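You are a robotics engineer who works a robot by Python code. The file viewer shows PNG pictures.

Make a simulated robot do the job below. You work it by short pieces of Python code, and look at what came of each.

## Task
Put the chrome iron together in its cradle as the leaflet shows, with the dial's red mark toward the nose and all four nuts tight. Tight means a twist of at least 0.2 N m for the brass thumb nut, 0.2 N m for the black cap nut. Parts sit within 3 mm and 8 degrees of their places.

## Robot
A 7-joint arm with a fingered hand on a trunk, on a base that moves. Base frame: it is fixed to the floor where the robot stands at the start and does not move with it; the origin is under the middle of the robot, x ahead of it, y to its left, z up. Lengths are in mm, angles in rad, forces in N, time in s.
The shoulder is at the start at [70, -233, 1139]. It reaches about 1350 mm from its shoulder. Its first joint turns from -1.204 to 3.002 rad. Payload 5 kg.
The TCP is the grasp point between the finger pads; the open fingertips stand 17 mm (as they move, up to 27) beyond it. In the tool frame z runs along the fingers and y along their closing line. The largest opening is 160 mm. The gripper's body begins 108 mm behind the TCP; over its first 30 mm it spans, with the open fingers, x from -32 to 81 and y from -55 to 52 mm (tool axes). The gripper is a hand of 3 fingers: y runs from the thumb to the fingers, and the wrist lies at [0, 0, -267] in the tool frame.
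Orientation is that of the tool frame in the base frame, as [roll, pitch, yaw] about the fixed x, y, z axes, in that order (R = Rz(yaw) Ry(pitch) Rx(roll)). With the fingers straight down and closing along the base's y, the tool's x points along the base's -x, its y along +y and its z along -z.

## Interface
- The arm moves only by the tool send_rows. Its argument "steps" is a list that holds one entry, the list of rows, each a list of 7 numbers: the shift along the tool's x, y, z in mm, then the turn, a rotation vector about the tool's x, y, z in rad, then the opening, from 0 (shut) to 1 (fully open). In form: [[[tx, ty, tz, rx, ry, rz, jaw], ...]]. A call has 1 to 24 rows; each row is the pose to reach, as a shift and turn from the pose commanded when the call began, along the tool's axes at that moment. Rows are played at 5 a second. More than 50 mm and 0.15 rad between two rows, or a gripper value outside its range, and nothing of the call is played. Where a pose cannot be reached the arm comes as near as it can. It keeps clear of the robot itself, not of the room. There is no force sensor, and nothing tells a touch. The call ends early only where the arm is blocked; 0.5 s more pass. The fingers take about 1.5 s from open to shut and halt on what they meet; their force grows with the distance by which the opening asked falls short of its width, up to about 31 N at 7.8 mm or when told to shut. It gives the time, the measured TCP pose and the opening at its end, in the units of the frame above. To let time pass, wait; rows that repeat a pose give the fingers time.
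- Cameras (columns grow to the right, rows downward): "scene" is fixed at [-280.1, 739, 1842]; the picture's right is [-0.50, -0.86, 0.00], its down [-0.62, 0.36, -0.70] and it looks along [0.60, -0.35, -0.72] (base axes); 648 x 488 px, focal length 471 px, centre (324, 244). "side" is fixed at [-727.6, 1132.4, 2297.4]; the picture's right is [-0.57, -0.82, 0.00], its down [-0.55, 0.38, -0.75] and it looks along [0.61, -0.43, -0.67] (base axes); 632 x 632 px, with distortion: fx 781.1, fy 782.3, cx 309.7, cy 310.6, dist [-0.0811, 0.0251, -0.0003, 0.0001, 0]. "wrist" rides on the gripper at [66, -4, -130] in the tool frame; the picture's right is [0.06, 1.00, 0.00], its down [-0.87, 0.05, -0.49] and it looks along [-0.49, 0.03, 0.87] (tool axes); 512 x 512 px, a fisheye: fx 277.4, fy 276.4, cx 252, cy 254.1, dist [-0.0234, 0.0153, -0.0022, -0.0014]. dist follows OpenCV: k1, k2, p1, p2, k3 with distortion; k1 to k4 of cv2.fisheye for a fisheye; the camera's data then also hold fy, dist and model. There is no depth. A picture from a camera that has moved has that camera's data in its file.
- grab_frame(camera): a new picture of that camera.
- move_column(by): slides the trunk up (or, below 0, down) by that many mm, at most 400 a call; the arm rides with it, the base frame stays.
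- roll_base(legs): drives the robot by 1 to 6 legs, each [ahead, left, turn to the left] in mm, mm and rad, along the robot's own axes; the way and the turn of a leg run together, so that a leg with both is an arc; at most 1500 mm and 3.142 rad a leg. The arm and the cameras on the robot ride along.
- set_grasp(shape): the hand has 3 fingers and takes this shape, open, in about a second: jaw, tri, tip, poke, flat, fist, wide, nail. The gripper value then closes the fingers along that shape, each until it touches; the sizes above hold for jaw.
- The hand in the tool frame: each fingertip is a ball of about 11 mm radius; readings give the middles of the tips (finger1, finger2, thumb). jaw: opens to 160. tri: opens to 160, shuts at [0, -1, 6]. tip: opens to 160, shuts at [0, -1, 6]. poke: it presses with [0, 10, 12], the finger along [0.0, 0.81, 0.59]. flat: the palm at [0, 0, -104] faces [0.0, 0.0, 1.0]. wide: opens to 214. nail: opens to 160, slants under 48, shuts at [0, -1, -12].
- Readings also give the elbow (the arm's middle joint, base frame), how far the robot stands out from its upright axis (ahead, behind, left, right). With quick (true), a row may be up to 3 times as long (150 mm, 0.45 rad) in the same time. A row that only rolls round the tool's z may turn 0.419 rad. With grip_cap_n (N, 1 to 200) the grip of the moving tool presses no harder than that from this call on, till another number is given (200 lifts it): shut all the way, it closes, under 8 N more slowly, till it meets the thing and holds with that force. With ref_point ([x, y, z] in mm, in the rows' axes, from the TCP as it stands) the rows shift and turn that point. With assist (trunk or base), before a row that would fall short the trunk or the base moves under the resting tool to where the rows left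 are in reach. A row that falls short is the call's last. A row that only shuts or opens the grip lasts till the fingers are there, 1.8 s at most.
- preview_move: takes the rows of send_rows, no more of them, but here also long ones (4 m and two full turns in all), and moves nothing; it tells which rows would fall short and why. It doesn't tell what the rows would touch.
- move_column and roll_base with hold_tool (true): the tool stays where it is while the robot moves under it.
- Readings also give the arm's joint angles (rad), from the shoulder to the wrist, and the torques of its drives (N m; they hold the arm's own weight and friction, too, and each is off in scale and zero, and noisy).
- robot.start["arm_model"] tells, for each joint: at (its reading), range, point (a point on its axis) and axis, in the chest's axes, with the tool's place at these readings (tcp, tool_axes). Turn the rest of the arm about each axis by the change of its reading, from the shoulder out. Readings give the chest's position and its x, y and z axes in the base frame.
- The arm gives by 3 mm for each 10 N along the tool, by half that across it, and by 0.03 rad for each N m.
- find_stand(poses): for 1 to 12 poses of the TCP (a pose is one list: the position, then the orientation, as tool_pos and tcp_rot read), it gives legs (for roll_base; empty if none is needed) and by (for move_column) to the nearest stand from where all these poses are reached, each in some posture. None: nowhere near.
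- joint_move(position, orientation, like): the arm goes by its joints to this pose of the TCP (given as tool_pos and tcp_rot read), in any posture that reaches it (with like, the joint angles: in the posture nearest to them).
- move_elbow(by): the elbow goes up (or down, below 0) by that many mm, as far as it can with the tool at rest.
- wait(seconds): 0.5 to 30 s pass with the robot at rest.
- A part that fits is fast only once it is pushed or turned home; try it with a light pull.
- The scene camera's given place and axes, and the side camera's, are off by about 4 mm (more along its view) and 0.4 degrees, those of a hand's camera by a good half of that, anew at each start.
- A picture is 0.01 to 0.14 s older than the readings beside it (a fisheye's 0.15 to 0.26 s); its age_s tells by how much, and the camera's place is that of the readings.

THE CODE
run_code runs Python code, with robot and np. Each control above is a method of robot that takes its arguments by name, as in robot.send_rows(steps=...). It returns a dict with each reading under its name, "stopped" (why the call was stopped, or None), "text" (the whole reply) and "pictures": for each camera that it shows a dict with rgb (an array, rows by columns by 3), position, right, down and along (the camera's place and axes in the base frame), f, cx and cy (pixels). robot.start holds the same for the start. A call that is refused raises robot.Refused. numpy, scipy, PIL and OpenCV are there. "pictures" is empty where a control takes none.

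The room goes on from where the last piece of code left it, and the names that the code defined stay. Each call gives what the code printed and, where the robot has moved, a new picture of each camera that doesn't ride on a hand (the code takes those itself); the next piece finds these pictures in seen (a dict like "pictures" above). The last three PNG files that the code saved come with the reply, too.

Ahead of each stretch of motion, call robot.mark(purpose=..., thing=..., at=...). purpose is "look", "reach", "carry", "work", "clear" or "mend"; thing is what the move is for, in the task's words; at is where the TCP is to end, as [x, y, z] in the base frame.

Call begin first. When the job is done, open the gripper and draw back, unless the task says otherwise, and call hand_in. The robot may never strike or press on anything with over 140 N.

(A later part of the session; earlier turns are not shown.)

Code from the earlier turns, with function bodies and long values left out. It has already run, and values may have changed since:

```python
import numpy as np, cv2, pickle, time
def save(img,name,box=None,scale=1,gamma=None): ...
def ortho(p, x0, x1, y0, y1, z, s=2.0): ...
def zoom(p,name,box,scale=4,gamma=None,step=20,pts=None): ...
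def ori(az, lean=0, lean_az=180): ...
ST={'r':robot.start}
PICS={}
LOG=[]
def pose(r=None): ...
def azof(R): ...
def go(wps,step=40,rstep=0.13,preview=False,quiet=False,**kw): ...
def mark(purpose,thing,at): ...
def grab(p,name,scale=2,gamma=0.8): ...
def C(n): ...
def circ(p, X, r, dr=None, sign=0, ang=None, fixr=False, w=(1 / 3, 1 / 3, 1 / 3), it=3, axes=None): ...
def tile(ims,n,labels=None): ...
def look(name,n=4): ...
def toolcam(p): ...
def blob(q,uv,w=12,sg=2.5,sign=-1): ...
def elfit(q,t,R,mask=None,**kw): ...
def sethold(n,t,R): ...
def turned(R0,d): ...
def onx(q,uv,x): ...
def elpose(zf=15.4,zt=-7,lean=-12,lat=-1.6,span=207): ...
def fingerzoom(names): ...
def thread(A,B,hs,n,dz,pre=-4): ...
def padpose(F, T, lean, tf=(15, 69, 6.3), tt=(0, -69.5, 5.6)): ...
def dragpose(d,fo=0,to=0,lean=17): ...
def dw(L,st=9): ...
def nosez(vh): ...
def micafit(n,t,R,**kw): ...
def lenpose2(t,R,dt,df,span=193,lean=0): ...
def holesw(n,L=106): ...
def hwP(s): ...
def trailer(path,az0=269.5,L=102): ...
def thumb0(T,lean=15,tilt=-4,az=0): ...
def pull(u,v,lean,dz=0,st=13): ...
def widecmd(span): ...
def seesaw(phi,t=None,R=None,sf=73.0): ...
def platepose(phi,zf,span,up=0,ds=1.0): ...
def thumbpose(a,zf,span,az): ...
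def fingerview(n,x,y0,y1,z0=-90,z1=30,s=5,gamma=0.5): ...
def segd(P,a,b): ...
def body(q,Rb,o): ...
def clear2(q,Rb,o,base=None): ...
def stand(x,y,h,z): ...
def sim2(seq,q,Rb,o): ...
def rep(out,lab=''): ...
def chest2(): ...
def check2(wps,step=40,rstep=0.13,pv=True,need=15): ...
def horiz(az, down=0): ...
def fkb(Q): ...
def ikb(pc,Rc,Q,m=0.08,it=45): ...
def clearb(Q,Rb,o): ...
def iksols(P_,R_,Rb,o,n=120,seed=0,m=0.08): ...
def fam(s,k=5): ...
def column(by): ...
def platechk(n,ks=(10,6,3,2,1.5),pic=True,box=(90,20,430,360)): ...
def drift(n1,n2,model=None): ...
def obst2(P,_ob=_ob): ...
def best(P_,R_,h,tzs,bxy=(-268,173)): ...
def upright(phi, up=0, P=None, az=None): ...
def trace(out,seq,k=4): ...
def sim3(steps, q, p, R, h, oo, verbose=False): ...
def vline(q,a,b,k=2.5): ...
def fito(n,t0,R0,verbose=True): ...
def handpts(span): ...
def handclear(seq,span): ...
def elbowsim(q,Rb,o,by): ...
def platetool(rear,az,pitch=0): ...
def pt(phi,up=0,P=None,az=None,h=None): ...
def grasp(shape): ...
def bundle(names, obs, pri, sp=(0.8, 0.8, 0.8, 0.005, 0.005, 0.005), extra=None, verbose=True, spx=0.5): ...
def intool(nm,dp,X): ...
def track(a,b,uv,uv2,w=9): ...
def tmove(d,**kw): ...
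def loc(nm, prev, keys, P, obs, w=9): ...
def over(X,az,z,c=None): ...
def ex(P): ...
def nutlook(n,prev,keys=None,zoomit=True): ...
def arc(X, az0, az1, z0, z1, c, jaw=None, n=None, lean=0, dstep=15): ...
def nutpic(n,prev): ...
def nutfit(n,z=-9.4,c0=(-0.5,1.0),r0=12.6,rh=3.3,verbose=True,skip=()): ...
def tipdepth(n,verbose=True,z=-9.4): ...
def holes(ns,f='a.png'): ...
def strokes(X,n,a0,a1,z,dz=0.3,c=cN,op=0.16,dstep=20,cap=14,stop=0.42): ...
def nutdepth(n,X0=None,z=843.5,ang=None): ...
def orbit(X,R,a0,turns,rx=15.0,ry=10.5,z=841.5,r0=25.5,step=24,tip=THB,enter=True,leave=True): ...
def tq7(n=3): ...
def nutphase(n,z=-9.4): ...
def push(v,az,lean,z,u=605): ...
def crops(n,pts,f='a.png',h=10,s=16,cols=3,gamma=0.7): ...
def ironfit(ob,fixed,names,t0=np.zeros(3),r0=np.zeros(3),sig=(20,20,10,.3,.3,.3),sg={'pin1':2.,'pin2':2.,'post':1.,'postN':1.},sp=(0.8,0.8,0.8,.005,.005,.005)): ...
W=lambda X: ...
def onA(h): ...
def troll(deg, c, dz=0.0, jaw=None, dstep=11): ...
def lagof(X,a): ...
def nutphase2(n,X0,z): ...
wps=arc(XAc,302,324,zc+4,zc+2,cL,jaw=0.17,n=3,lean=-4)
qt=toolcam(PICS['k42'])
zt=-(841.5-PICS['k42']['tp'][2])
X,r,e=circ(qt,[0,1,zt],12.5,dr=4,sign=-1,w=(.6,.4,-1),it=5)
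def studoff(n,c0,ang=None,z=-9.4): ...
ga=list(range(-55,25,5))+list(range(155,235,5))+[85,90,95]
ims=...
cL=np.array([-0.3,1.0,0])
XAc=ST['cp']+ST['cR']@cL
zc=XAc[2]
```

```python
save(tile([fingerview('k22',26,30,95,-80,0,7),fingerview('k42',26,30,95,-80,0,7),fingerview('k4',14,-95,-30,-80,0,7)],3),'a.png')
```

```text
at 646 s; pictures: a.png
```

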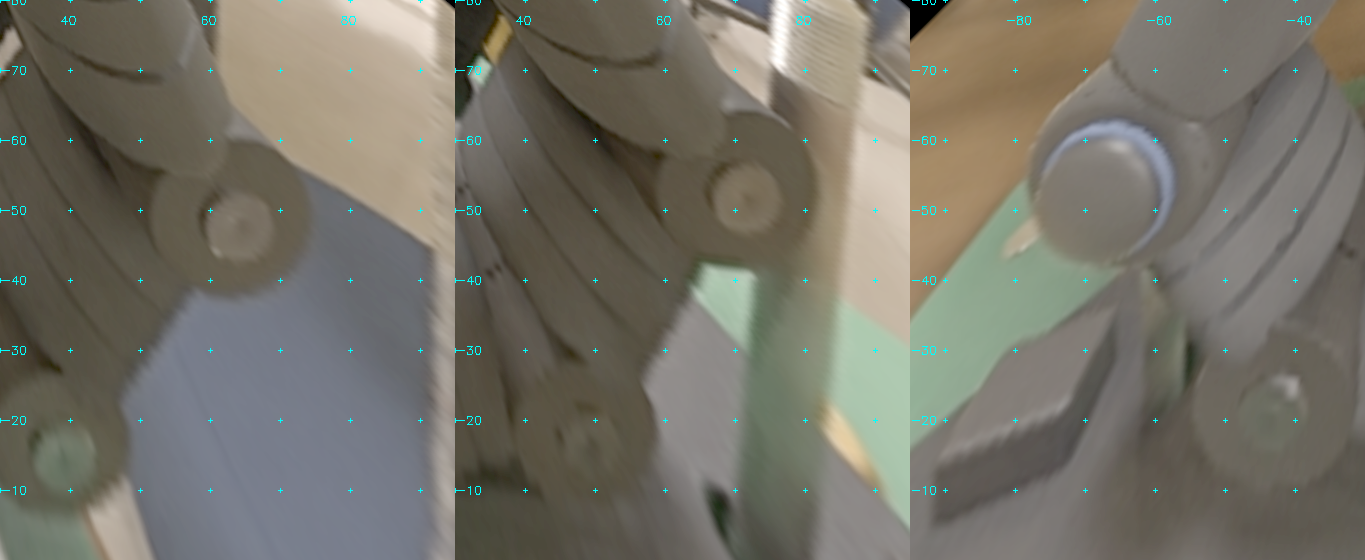

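```python
go([(None,None,0.155)],quiet=True)
def back(X,a0,a1,z,zend,jaw=0.155,c=cL,dstep=8.2):
    n=int(np.ceil((a1-a0)/dstep)); w=[]
    for az in np.linspace(a0,a1,n+1)[1:]:
        s=np.interp(az,[310,318,365,376],[0,4.2,4.2,0]); R=ori(az); w.append((np.array([X[0],X[1],np.interp(az,[368,378],[z,zend])])-R@(c+[0,s,0]),R,jaw))
    return w
XAc=np.array([452.3,252.3,0])
wps=back(XAc,305,378,836.5,834.5)
if check2(wps,rstep=0.149,need=10):
    go(wps,rstep=0.149); look('k44'); print(ST['r']['joint torques'],ST['r']['fingertips'])
    qt=toolcam(PICS['k44']); zt=-(841.5-PICS['k44']['tp'][2]); X,r,e=circ(qt,[0,1,zt],12.5,dr=4,sign=-1,w=(.6,.4,-1),it=5); print(X,r)
    nutphase2('k44',PICS['k44']['tp']+PICS['k44']['tR']@X,841.5); grab(C('k44'),'a.png',2,0.7)
```

```text
sim q [-0.23  2.14 -0.66  2.26 -0.53 -0.03 -1.76] elb [ 455.   37. 1562.] err 0.0 {'shelf': 51, 'studs': 10, 'parts': 82, 'leaflet': 53} margin 0.26 j4
10 rows: every row is in reach
t 650.2 p [454.66 253.01 834.  ] az 18.05 z [0.006, -0.004, -1.0] open 25.4 stop None
   q [-0.243, 2.145, -0.66, 2.257, -0.525, -0.038, -1.761] elb [ 448.   43. 1566.] chest z 1298.6 tq [17.46, 38.87, 8.1, -2.23, 0.01, -0.12, 0.23]
   meas-cmd [ 2.39 -0.34 -0.5 ] [-0.23 -0.32  0.05]
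[17.13, 39.3, 8.48, -1.45, -0.02, -0.25, 0.19] [[14.8, 23.3, -12.3], [-14.7, 22.9, -11.5], [0.2, -23.6, -13.6]]
[ 0.81  1.99 -7.5 ] 12.608032174989058
k44 centre [456.23 251.4 ] apothem 12.45 world vertex 12.5 180
at 651 s; pictures: scene, side, a.png
```

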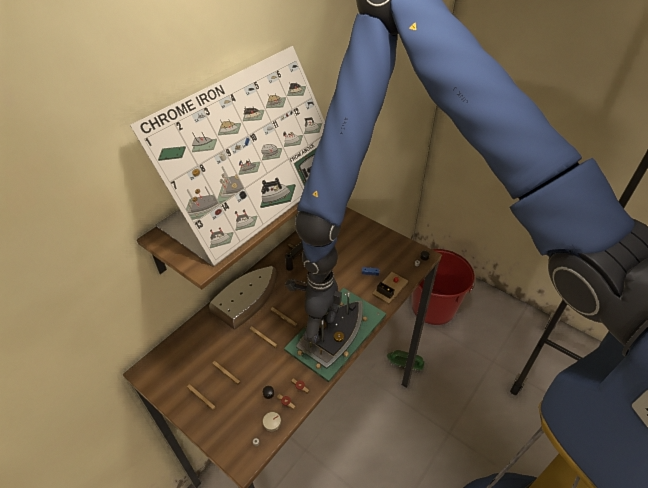

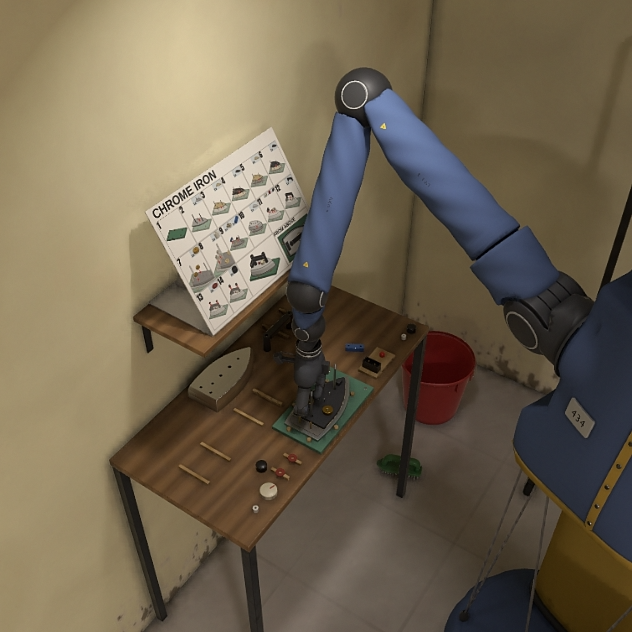

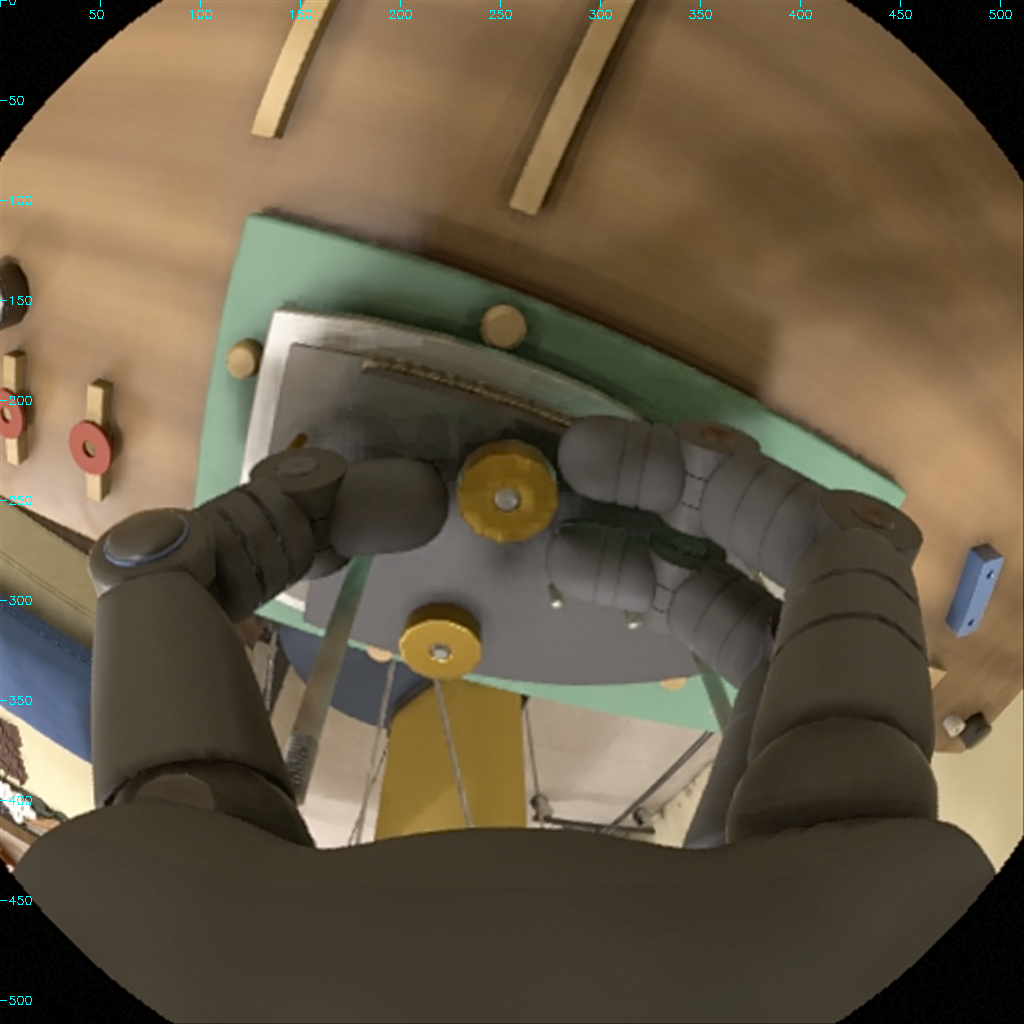

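```python
go([tmove([1.0,0.9,2.6])],quiet=True); XAc=ST['cp']+ST['cR']@cL; zc=XAc[2]; print(XAc,pose()[0])
go([(None,None,0.0)],grip_cap_n=20,quiet=True); print(ST['r']['fingertips'],ST['r']['joint torques'])
go(arc(XAc,378,361,zc,zc,cL,jaw=0.0,dstep=4.5)); look('k45'); print(ST['r']['fingertips'],ST['r']['joint torques']); nutphase('k45')
save(tile([zoom(C(k),None,(212,212,292,292),8,0.6,10) for k in('k44','k45')],2),'a.png')
```

```text
[453.53 251.75 831.9 ] [455.75 251.94 831.4 ]
[[14.7, 17.1, -12.1], [-15.3, 16.3, -12.5], [0.3, -19.7, -12.3]] [15.36, 39.34, 5.05, -1.89, -0.84, -0.14, 0.16]
t 653.5 p [457.42 253.76 831.1 ] az 0.97 z [0.004, -0.008, -1.0] open 1.7 stop None
   q [-0.23, 2.128, -0.658, 2.251, -0.55, -0.04, -1.468] elb [ 450.   37. 1562.] chest z 1298.0 tq [13.77, 39.1, 5.08, 0.03, -1.56, 0.62, 0.14]
   meas-cmd [ 3.61  1.   -0.8 ] [-0.43 -0.24 -0.03]
[[15.1, 9.8, -11.3], [-15.7, 4.3, -13.3], [0.1, -14.3, -15.2]] [13.62, 38.68, 5.13, -0.56, -1.7, 0.4, 0.12]
k45 az 0.9 centre [-0.53  3.19] apothem 13.24 vertex in tool 11.4 world 19.5 res 0.18 59
at 654 s; pictures: scene, side, a.png
```

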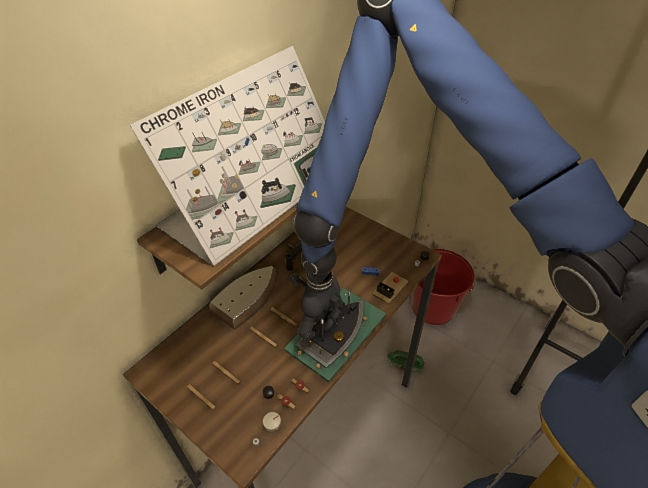

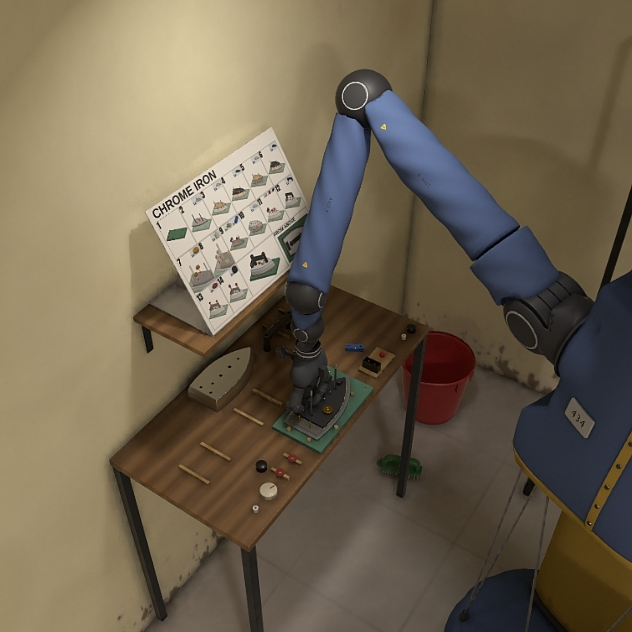

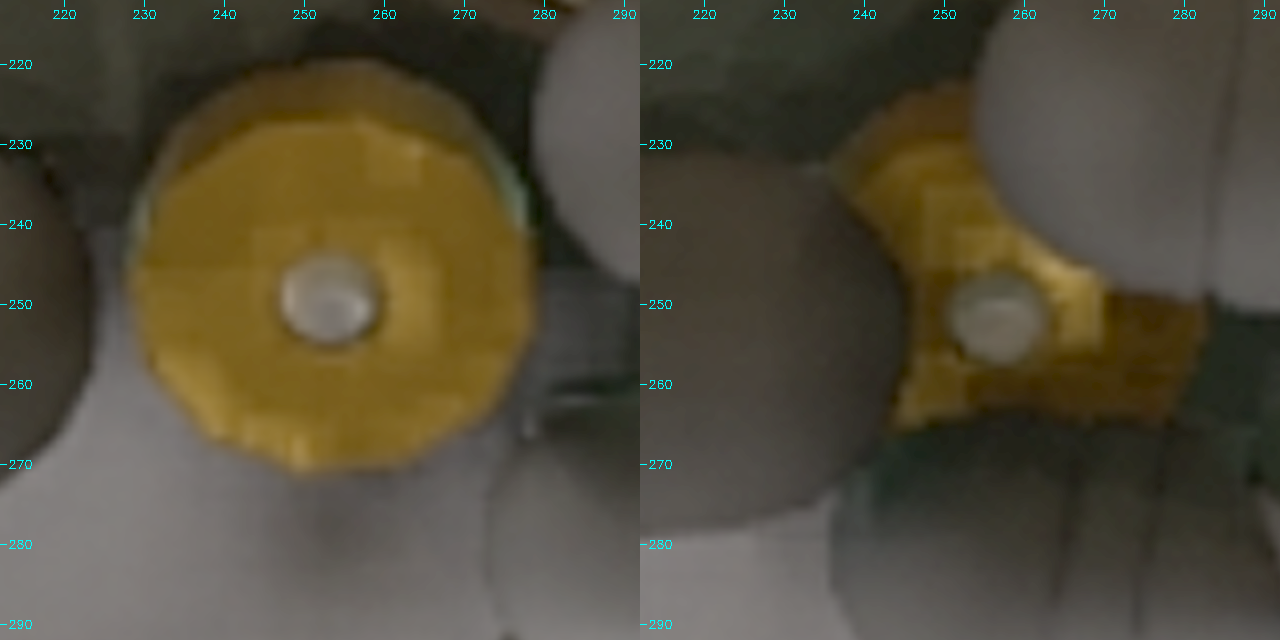

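```python
go([(None,None,0.155)],quiet=True); zc=zc+2.8
go(arc(XAc,361,378,zc,zc,cL,jaw=0.155,dstep=8.5),rstep=0.149,quiet=True); look('k46')
qt=toolcam(PICS['k46']); X,r,e=circ(qt,[0,1,-7.5],12.5,dr=4,sign=-1,w=(.6,.4,-1),it=5); print(X,r,pose()[0],ST['r']['joint torques'])
nutphase2('k46',PICS['k46']['tp']+PICS['k46']['tR']@X,841.5)
d=np.array([X[0]+0.3,X[1]-0.8,0]); print(d)
if np.linalg.norm(d)>0.8: go([tmove(d)],quiet=True); XAc=ST['cp']+ST['cR']@cL
go([(None,None,0.0)],grip_cap_n=30,quiet=True); print(ST['r']['fingertips'],ST['r']['joint torques'])
go(arc(XAc,378,360,zc,zc,cL,jaw=0.0,dstep=4.5)); look('k47'); print(ST['r']['fingertips'],ST['r']['joint torques']); nutphase('k47')
save(tile([zoom(C(k),None,(212,212,292,292),8,0.6,10) for k in('k46','k47')],2),'a.png')
```

```text
[ 0.18  0.28 -7.5 ] 12.583231481068687 [456.35 251.28 833.5 ] [17.45, 39.53, 7.85, -2.18, 0.0, -0.3, 0.22]
k46 centre [456.86 251.2 ] apothem 12.39 world vertex 17.4 180
[ 0.48 -0.52  0.  ]
[[15.0, 17.3, -11.6], [-14.9, 15.4, -11.8], [-0.2, -20.7, -13.8]] [16.21, 40.2, 7.02, -2.93, -0.58, -0.46, 0.16]
t 659.4 p [458.38 252.64 834.8 ] az 359.94 z [0.009, -0.007, -1.0] open 12.6 stop None
   q [-0.218, 2.131, -0.663, 2.255, -0.553, -0.042, -1.449] elb [ 451.   35. 1564.] chest z 1297.4 tq [15.17, 38.5, 7.79, 0.66, -0.15, 0.81, 0.3]
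   meas-cmd [ 4.55 -0.12  0.1 ] [-0.38 -0.52 -0.06]
[[15.2, 14.5, -12.6], [-14.7, 16.4, -12.5], [-0.4, -19.2, -14.4]] [15.65, 38.16, 7.42, 0.67, -0.03, 0.58, 0.15]
k47 az 359.9 centre [-0.12  0.94] apothem 12.27 vertex in tool 13.1 world 16.9 res 0.06 96
at 660 s; pictures: scene, side, a.png
```

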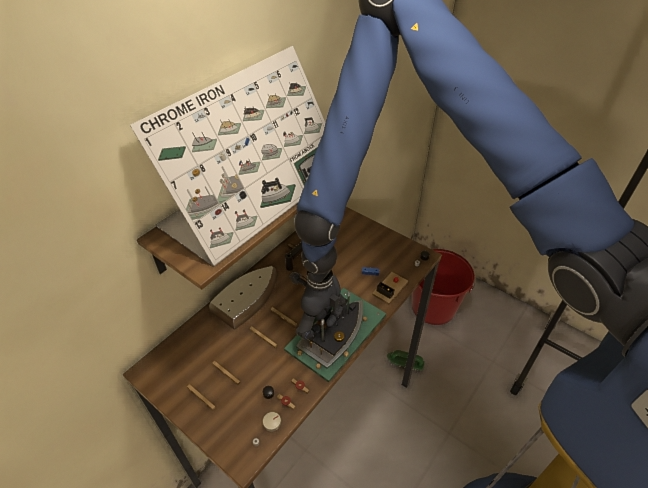

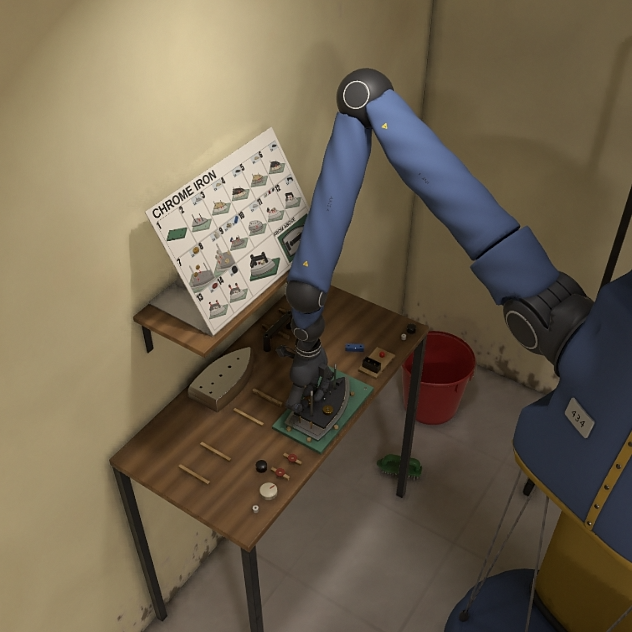

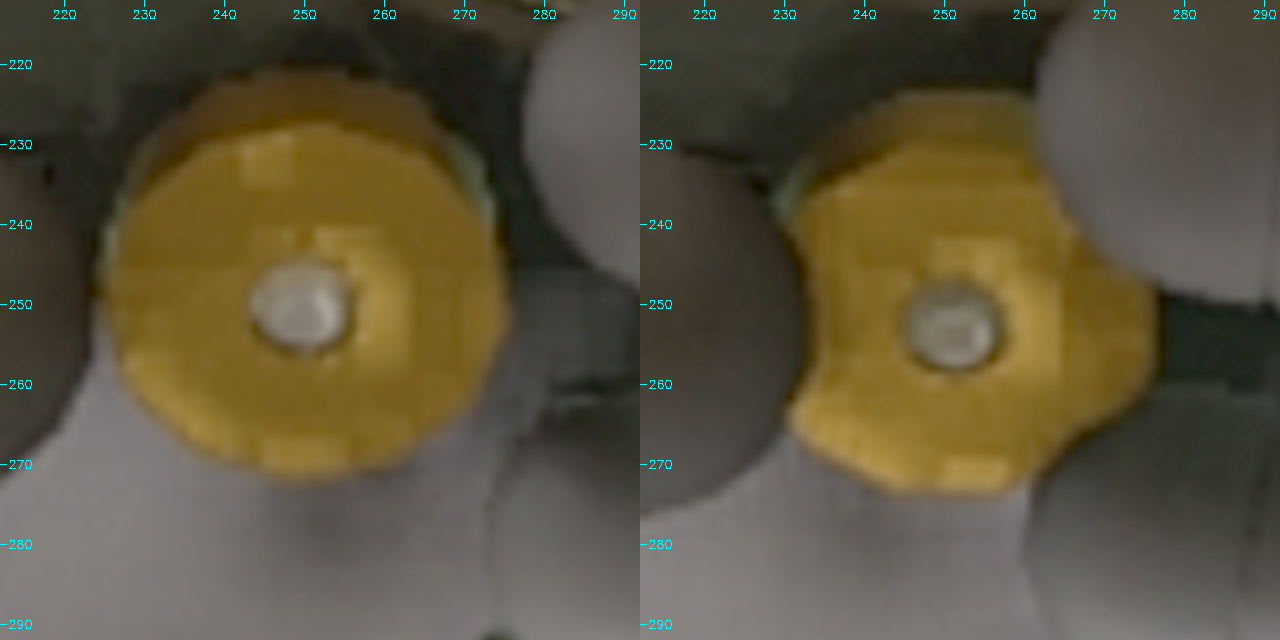

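```python
go([(None,None,0.0)],grip_cap_n=60,quiet=True); print(ST['r']['fingertips'],ST['r']['joint torques'],ST['r']['opening'])
go(arc(XAc,360,344,zc,zc-0.4,cL,jaw=0.0,dstep=4)); look('k48'); print(ST['r']['fingertips'],ST['r']['joint torques']); nutphase('k48')
save(tile([zoom(C(k),None,(212,212,292,292),8,0.6,10) for k in('k47','k48')],2),'a.png')
```

```text
[[15.2, 14.5, -12.6], [-14.7, 16.4, -12.5], [-0.4, -19.2, -14.4]] [15.87, 38.44, 7.93, 0.7, 0.05, 0.74, 0.19] 12.6
t 661.6 p [458.36 254.25 834.8 ] az 344.13 z [0.01, -0.009, -1.0] open 9.5 stop None
   q [-0.202, 2.119, -0.663, 2.253, -0.574, -0.042, -1.176] elb [ 451.   29. 1560.] chest z 1297.7 tq [11.67, 36.84, 3.7, 1.64, -1.83, 1.5, 0.2]
   meas-cmd [4.27 1.62 0.5 ] [-0.5  -0.57  0.13]
[[15.2, 7.9, -15.8], [-14.6, 12.9, -12.1], [0.2, -16.4, -16.6]] [11.09, 37.29, 3.03, 1.95, -1.95, 1.32, 0.16]
k48 az 343.9 centre [1.46 2.95] apothem 13.05 vertex in tool 21.7 world 22.2 res 0.18 44
at 662 s; pictures: scene, side, a.png
```

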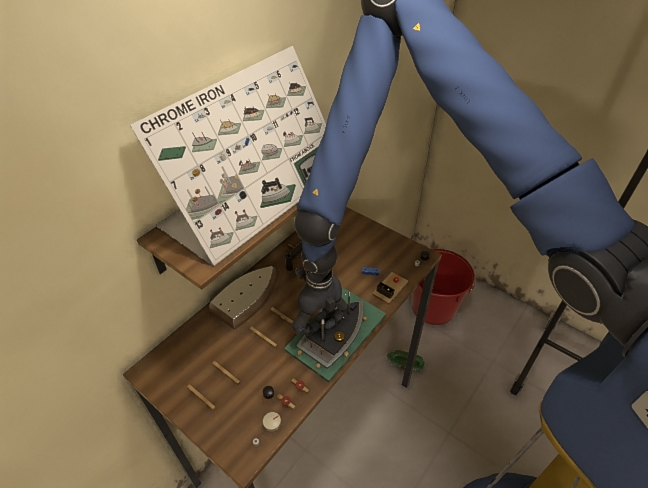

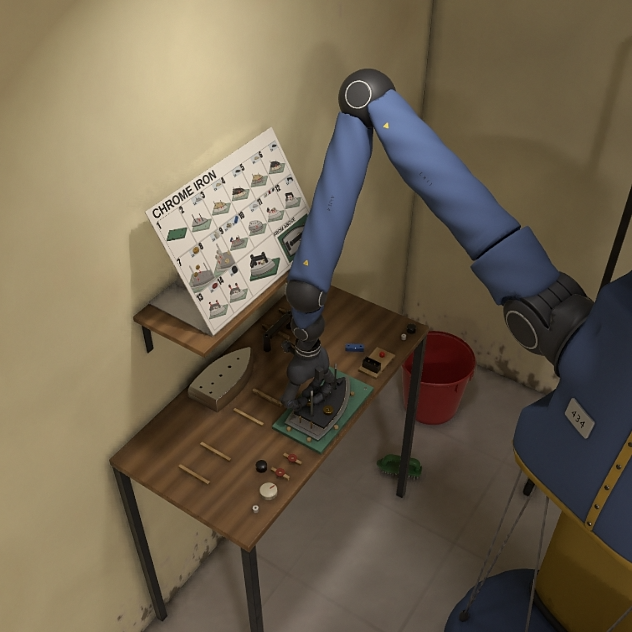

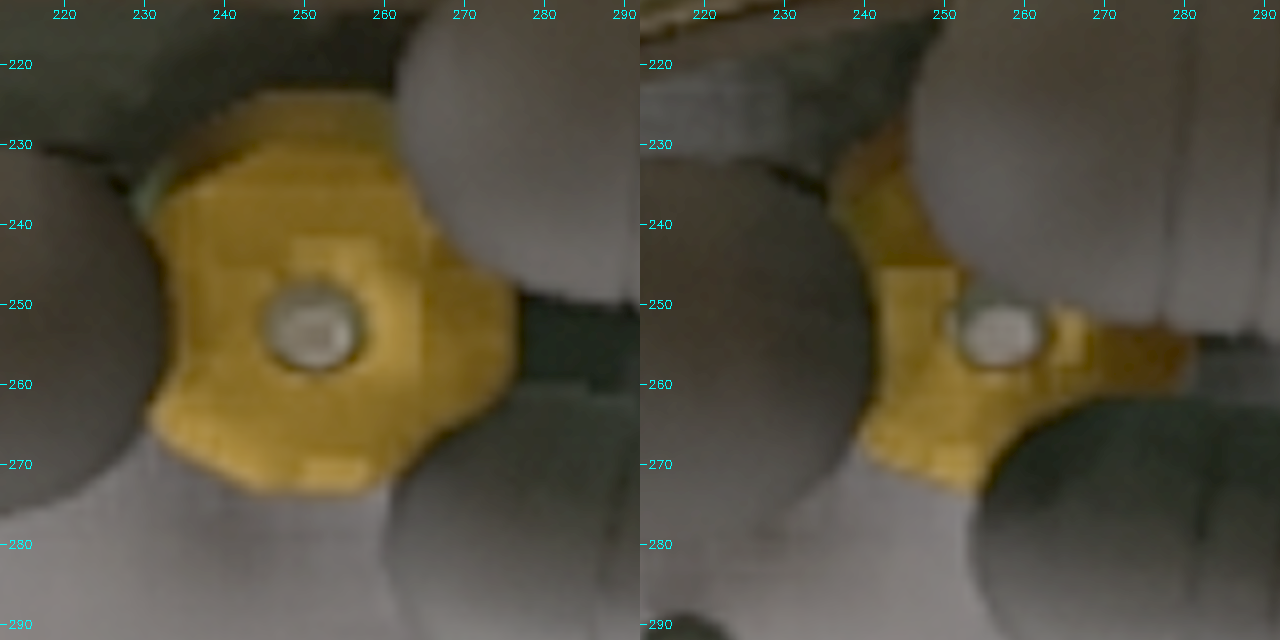

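```python
go([(None,None,0.14)],quiet=True); look('k49'); print(ST['r']['fingertips'],ST['r']['joint torques'],pose()[0])
qt=toolcam(PICS['k49']); X,r,e=circ(qt,[0,1,-7.5],12.5,dr=4,sign=-1,w=(.6,.4,-1),it=5); print(X,r)
nutphase2('k49',PICS['k49']['tp']+PICS['k49']['tR']@X,841.5); grab(C('k49'),'a.png',2,0.7)
for l in LOG[-30:]: print(l['clock'],'az %.1f'%azof(pose(l)[1]),l['opening'],l['joint torques'][4:])
```

```text
[[15.4, 22.0, -11.6], [-15.1, 21.7, -11.4], [0.1, -23.1, -13.3]] [14.64, 37.23, 8.1, 1.44, 0.38, 0.97, 0.37] [458.24 251.72 834.9 ]
[-2.63  0.35 -7.5 ] 12.597646303478971
k49 centre [455.11 252.27] apothem 12.54 world vertex 13.0 180
634.1 az 321.6 27.7 [0.44, 0.91, 0.28]
634.8 az 321.6 27.7 [0.36, 0.82, -0.04]
636.8 az 321.7 5.7 [0.47, -0.91, 0.15]
638.4 az 301.8 1.2 [0.14, 0.6, 0.03]
639.0 az 301.8 0.5 [-0.57, 0.79, 0.17]
640.5 az 302.0 26.2 [-0.43, 0.45, 0.18]
641.6 az 323.8 25.7 [-0.54, 0.48, 0.16]
642.1 az 323.7 25.7 [-0.49, 0.34, 0.18]
642.5 az 323.7 26.0 [-0.41, 0.31, 0.12]
643.7 az 323.9 8.3 [0.28, 0.35, 0.27]
645.1 az 304.8 1.8 [-1.75, 1.14, 0.18]
645.8 az 304.9 1.8 [-2.27, 1.1, 0.45]
647.9 az 305.2 26.5 [0.91, 0.85, 0.4]
650.2 az 18.0 25.4 [0.01, -0.12, 0.23]
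650.8 az 17.8 25.4 [-0.02, -0.25, 0.19]
651.3 az 18.0 25.4 [0.4, -0.2, 0.23]
652.1 az 17.9 15.3 [-0.84, -0.14, 0.16]
653.5 az 1.0 1.7 [-1.56, 0.62, 0.14]
654.0 az 0.9 1.2 [-1.7, 0.4, 0.12]
655.4 az 1.0 25.3 [0.17, -0.04, 0.11]
656.3 az 18.0 25.4 [0.06, -0.12, 0.2]
657.0 az 17.9 25.5 [0.0, -0.3, 0.22]
658.1 az 17.9 14.0 [-0.58, -0.46, 0.16]
659.4 az 359.9 12.6 [-0.15, 0.81, 0.3]
659.9 az 359.9 12.6 [-0.03, 0.58, 0.15]
660.3 az 359.9 12.6 [0.05, 0.74, 0.19]
661.6 az 344.1 9.5 [-1.83, 1.5, 0.2]
662.1 az 343.9 6.7 [-1.95, 1.32, 0.16]
663.6 az 344.4 22.2 [0.53, 1.09, 0.33]
664.2 az 344.2 23.0 [0.38, 0.97, 0.37]
at 664 s; pictures: scene, side, a.png
```

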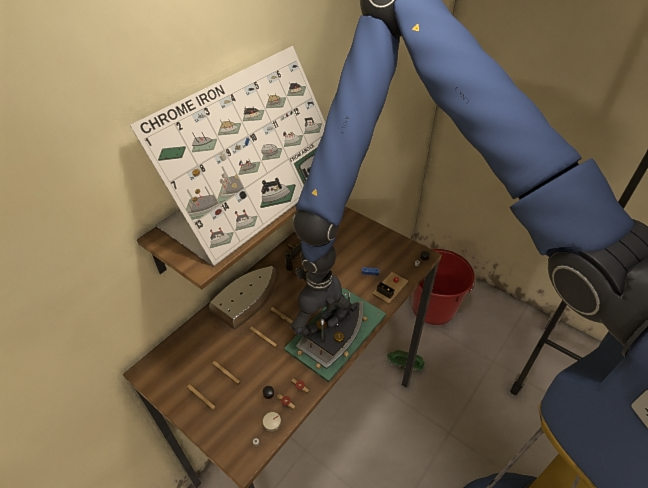

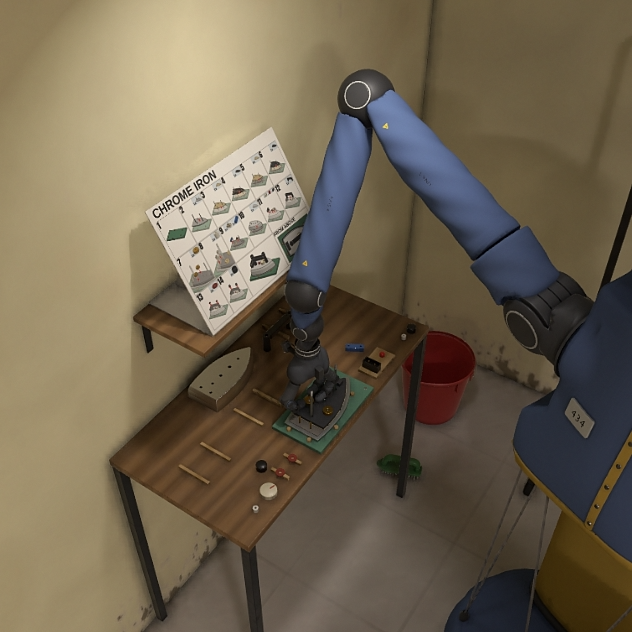

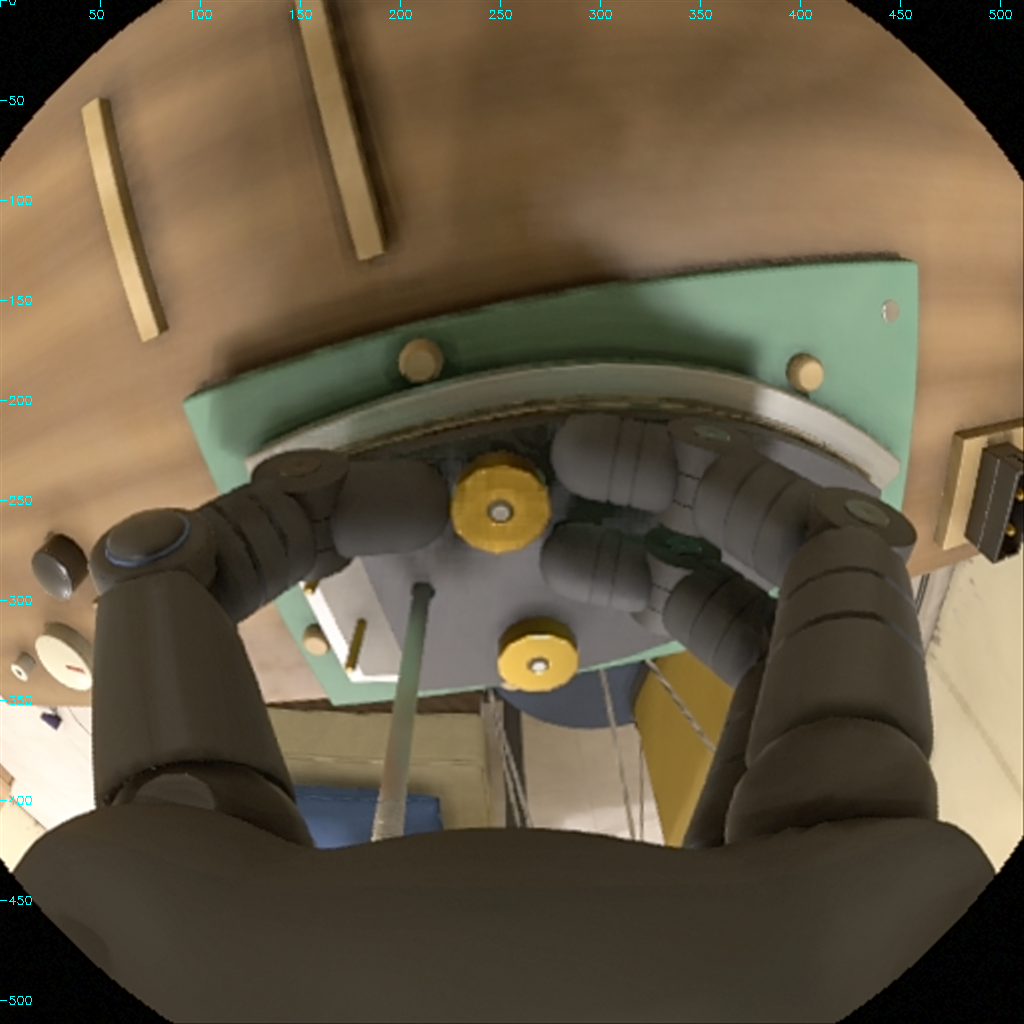

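```python
ims=[studoff('k22',(0.4,.5),ga),studoff('k23',(-0.3,.8),ga),studoff('k49',(-1.6,.4),None),studoff('k46',(1.2,.3),None),studoff('k44',(1.8,2),None),studoff('k47',(0,1),ga)]
save(tile(ims,3),'a.png')
save(tile([zoom(C('k49'),None,(215,215,295,355),7,0.6,10),zoom(C('k44'),None,(195,210,290,350),7,0.6,10)],2),'b.png')
```

```text
k22 nut [0.44 0.46] r 12.38 disc [-0.63  0.  ] r 2.09
k23 nut [-0.35  0.81] r 12.47 disc [-0.59  0.09] r 2.07
k49 nut [-1.55  0.3 ] r 12.40 disc [-0.62  0.11] r 2.08
k46 nut [1.22 0.22] r 12.39 disc [ 0.26 -0.4 ] r 2.77
k44 nut [1.84 1.91] r 12.41 disc [ 0.13 -0.38] r 2.86
k47 nut [-0.15  0.87] r 12.38 disc [-0.51  0.05] r 2.26
at 664 s; pictures: a.png, b.png
```

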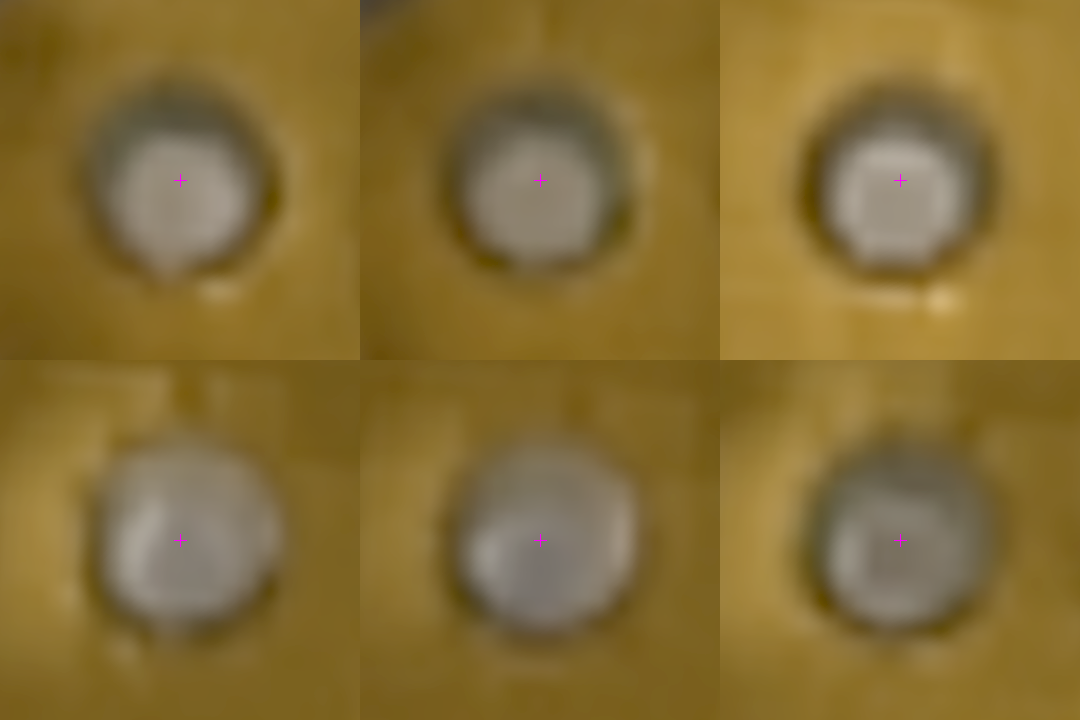

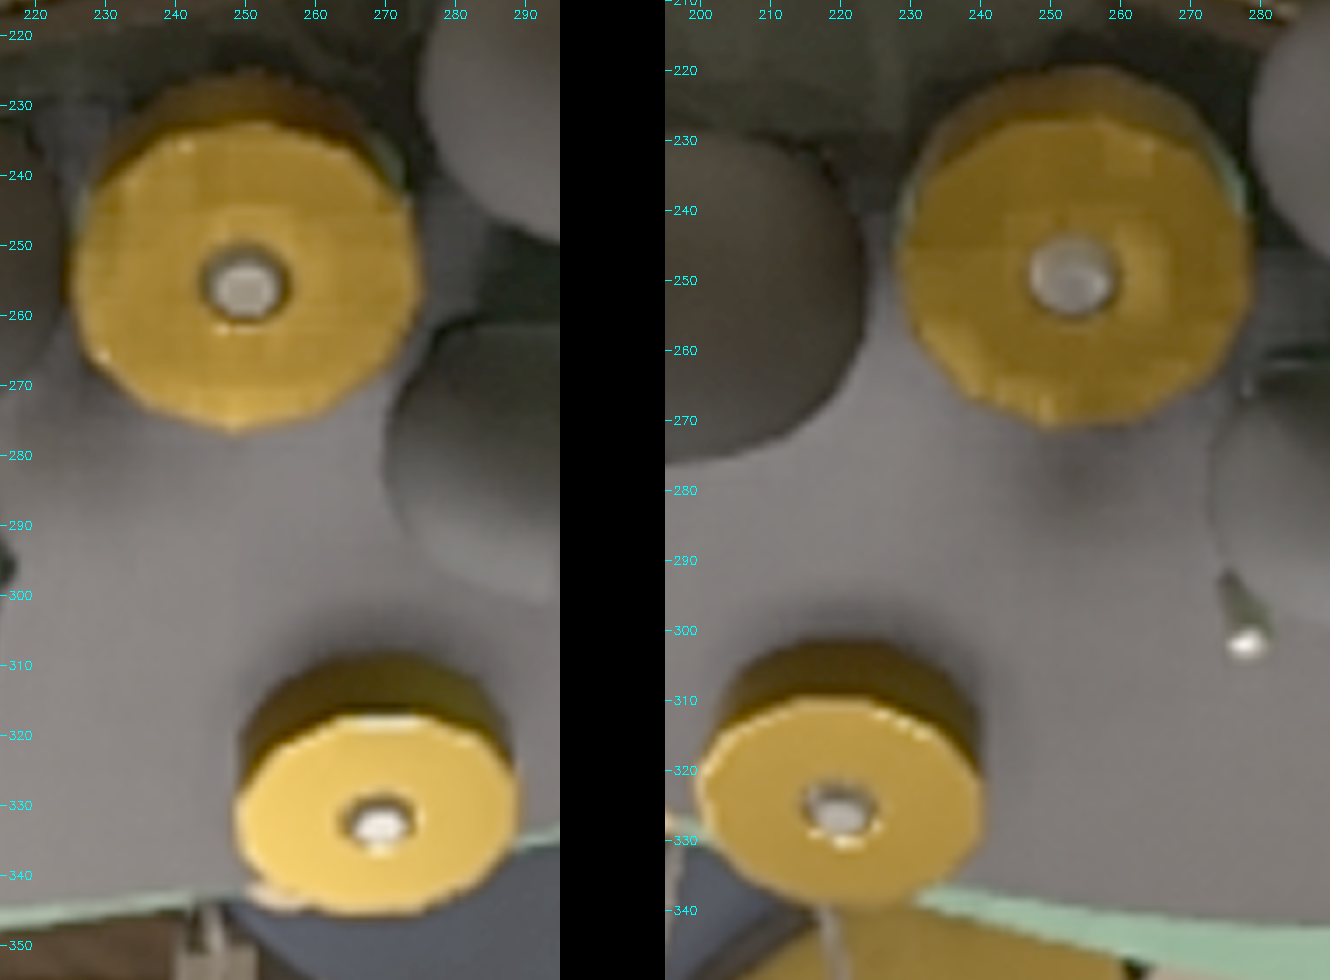

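```python
XAc=XAc+np.array([-1.0,0.2,0]); zc=832.7
go(back(XAc,344,378,835,zc,jaw=0.15),rstep=0.149,quiet=True); look('k50')
qt=toolcam(PICS['k50']); X,r,e=circ(qt,[0,1,-9],12.5,dr=4,sign=-1,w=(.6,.4,-1),it=5); print(X,r,pose()[0],ST['r']['joint torques'])
nutphase2('k50',PICS['k50']['tp']+PICS['k50']['tR']@X,841.5)
d=np.array([X[0]+0.1,X[1]-0.6,0]); print(d)
if np.linalg.norm(d)>0.8: go([tmove(d)],quiet=True); XAc=ST['cp']+ST['cR']@cL
go([(None,None,0.0)],grip_cap_n=40,quiet=True); print(ST['r']['fingertips'],ST['r']['joint torques'])
for a0,a1 in((378,369),(369,360)):
    go(arc(XAc,a0,a1,zc,zc,cL,jaw=0.0,dstep=4.5)); print(ST['r']['fingertips'])
look('k51'); print(ST['r']['fingertips'],ST['r']['joint torques']); nutphase('k51')
save(tile([zoom(C(k),None,(212,212,292,292),8,0.6,10) for k in('k50','k51')],2),'a.png')
```

```text
[ 1.72  0.88 -9.  ] 12.657713838481772 [454.71 250.63 831.6 ] [16.55, 39.26, 8.25, -2.23, -0.24, -0.29, 0.09]
k50 centre [457.03 250.56] apothem 12.43 world vertex 13.3 180
[1.82 0.28 0.  ]
[[15.0, 12.0, -11.2], [-14.9, 12.3, -10.9], [0.1, -19.0, -12.0]] [16.2, 37.84, 7.83, -1.1, 0.4, 0.06, 0.25]
t 670.1 p [456.05 252.15 831.2 ] az 8.94 z [-0.0, -0.012, -1.0] open 2.6 stop None
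   q [-0.234, 2.133, -0.656, 2.251, -0.548, -0.037, -1.604] elb [ 449.   39. 1562.] chest z 1297.2 tq [16.24, 41.2, 6.18, -2.41, -1.34, -0.29, 0.33]
   meas-cmd [ 1.56 -1.13 -1.5 ] [-0.67  0.01 -0.06]
[[15.5, 9.7, -13.0], [-15.0, 5.9, -13.7], [0.3, -13.6, -14.6]]
t 670.8 p [457.27 251.99 831.9 ] az 0.46 z [0.004, -0.008, -1.0] open 2.2 stop None
   q [-0.234, 2.126, -0.656, 2.25, -0.55, -0.04, -1.459] elb [ 453.   35. 1560.] chest z 1300.0 tq [15.64, 40.21, 5.1, -1.83, -2.14, -0.02, 0.39]
   meas-cmd [ 2.62 -1.25 -0.8 ] [-0.43 -0.23  0.46]
[[15.8, 9.2, -12.7], [-15.0, 5.9, -13.7], [0.3, -13.6, -14.6]]
[[15.8, 9.2, -12.7], [-15.0, 5.9, -13.7], [0.3, -13.6, -14.6]] [14.93, 41.29, 5.11, -1.3, -2.02, 0.0, 0.47]
k51 az 0.5 centre [-0.18 -1.52] apothem 11.06 vertex in tool 29.0 world 1.5 res 0.09 39
at 671 s; pictures: scene, side, a.png
```

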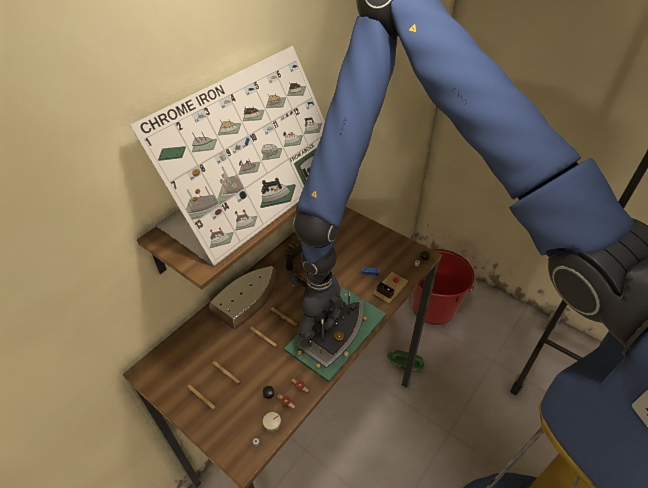

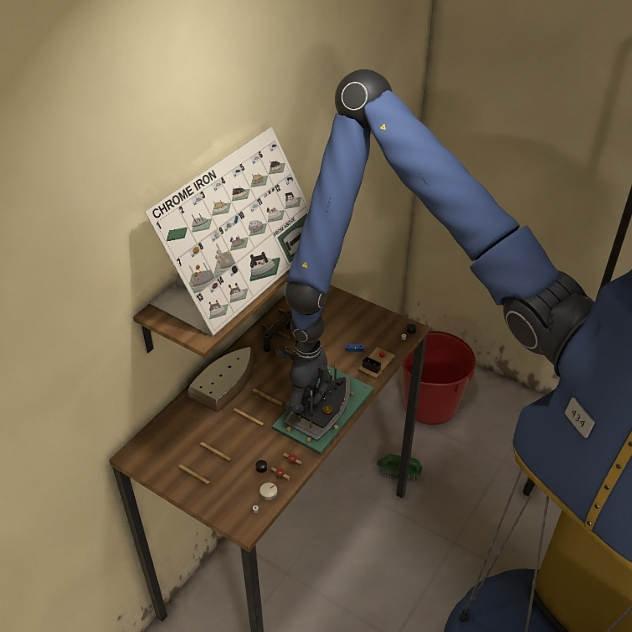

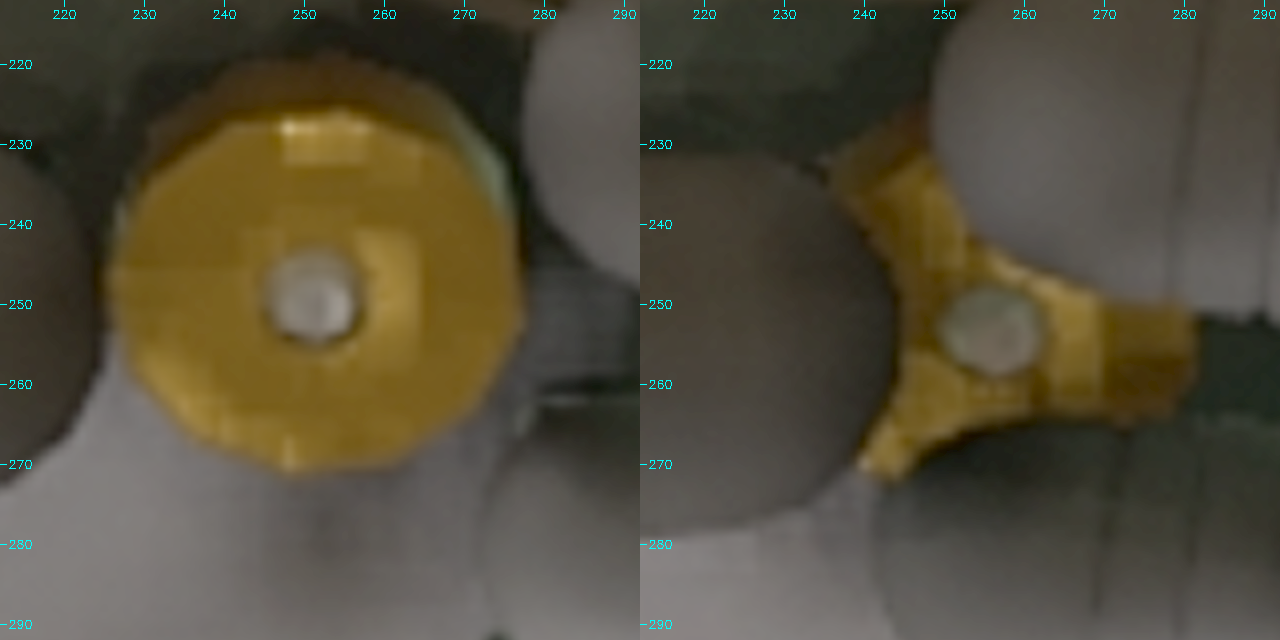

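```python
for a0,a1 in((360,355),(355,350)):
    go(arc(XAc,a0,a1,zc,zc,cL,jaw=0.0,dstep=2.5)); print(ST['r']['fingertips'])
look('k52'); print(ST['r']['fingertips'],ST['r']['joint torques'],azof(pose()[1]))
save(tile([zoom(C(k),None,(212,212,292,292),8,0.6,10) for k in('k51','k52')],2),'a.png')
```

```text
t 672.1 p [457.63 252.07 832.  ] az 355.30 z [0.002, -0.005, -1.0] open 2.2 stop None
   q [-0.222, 2.121, -0.661, 2.248, -0.555, -0.042, -1.374] elb [ 454.   32. 1555.] chest z 1300.0 tq [14.4, 40.59, 6.03, -1.44, -1.95, 0.03, 0.41]
   meas-cmd [ 2.89 -1.14 -0.7 ] [-0.27 -0.09  0.3 ]
[[15.8, 9.2, -12.7], [-15.5, 6.7, -13.6], [0.3, -13.6, -14.6]]
t 672.9 p [454.71 253.41 832.8 ] az 350.14 z [0.004, -0.01, -1.0] open 0.8 stop None
   q [-0.215, 2.117, -0.656, 2.25, -0.571, -0.04, -1.283] elb [ 451.   31. 1560.] chest z 1300.6 tq [12.81, 38.67, 4.71, -3.73, -2.04, -0.85, 0.45]
   meas-cmd [-0.11  0.24  0.1 ] [-0.6  -0.24  0.14]
[[15.1, 10.3, -12.3], [-14.9, 3.4, -17.7], [0.5, -13.8, -13.6]]
[[15.1, 10.3, -12.3], [-14.5, 2.8, -16.0], [0.5, -13.8, -13.6]] [13.18, 39.72, 4.04, -4.32, -1.71, -1.11, 0.41] 350.3737474616426
at 673 s; pictures: scene, side, a.png
```

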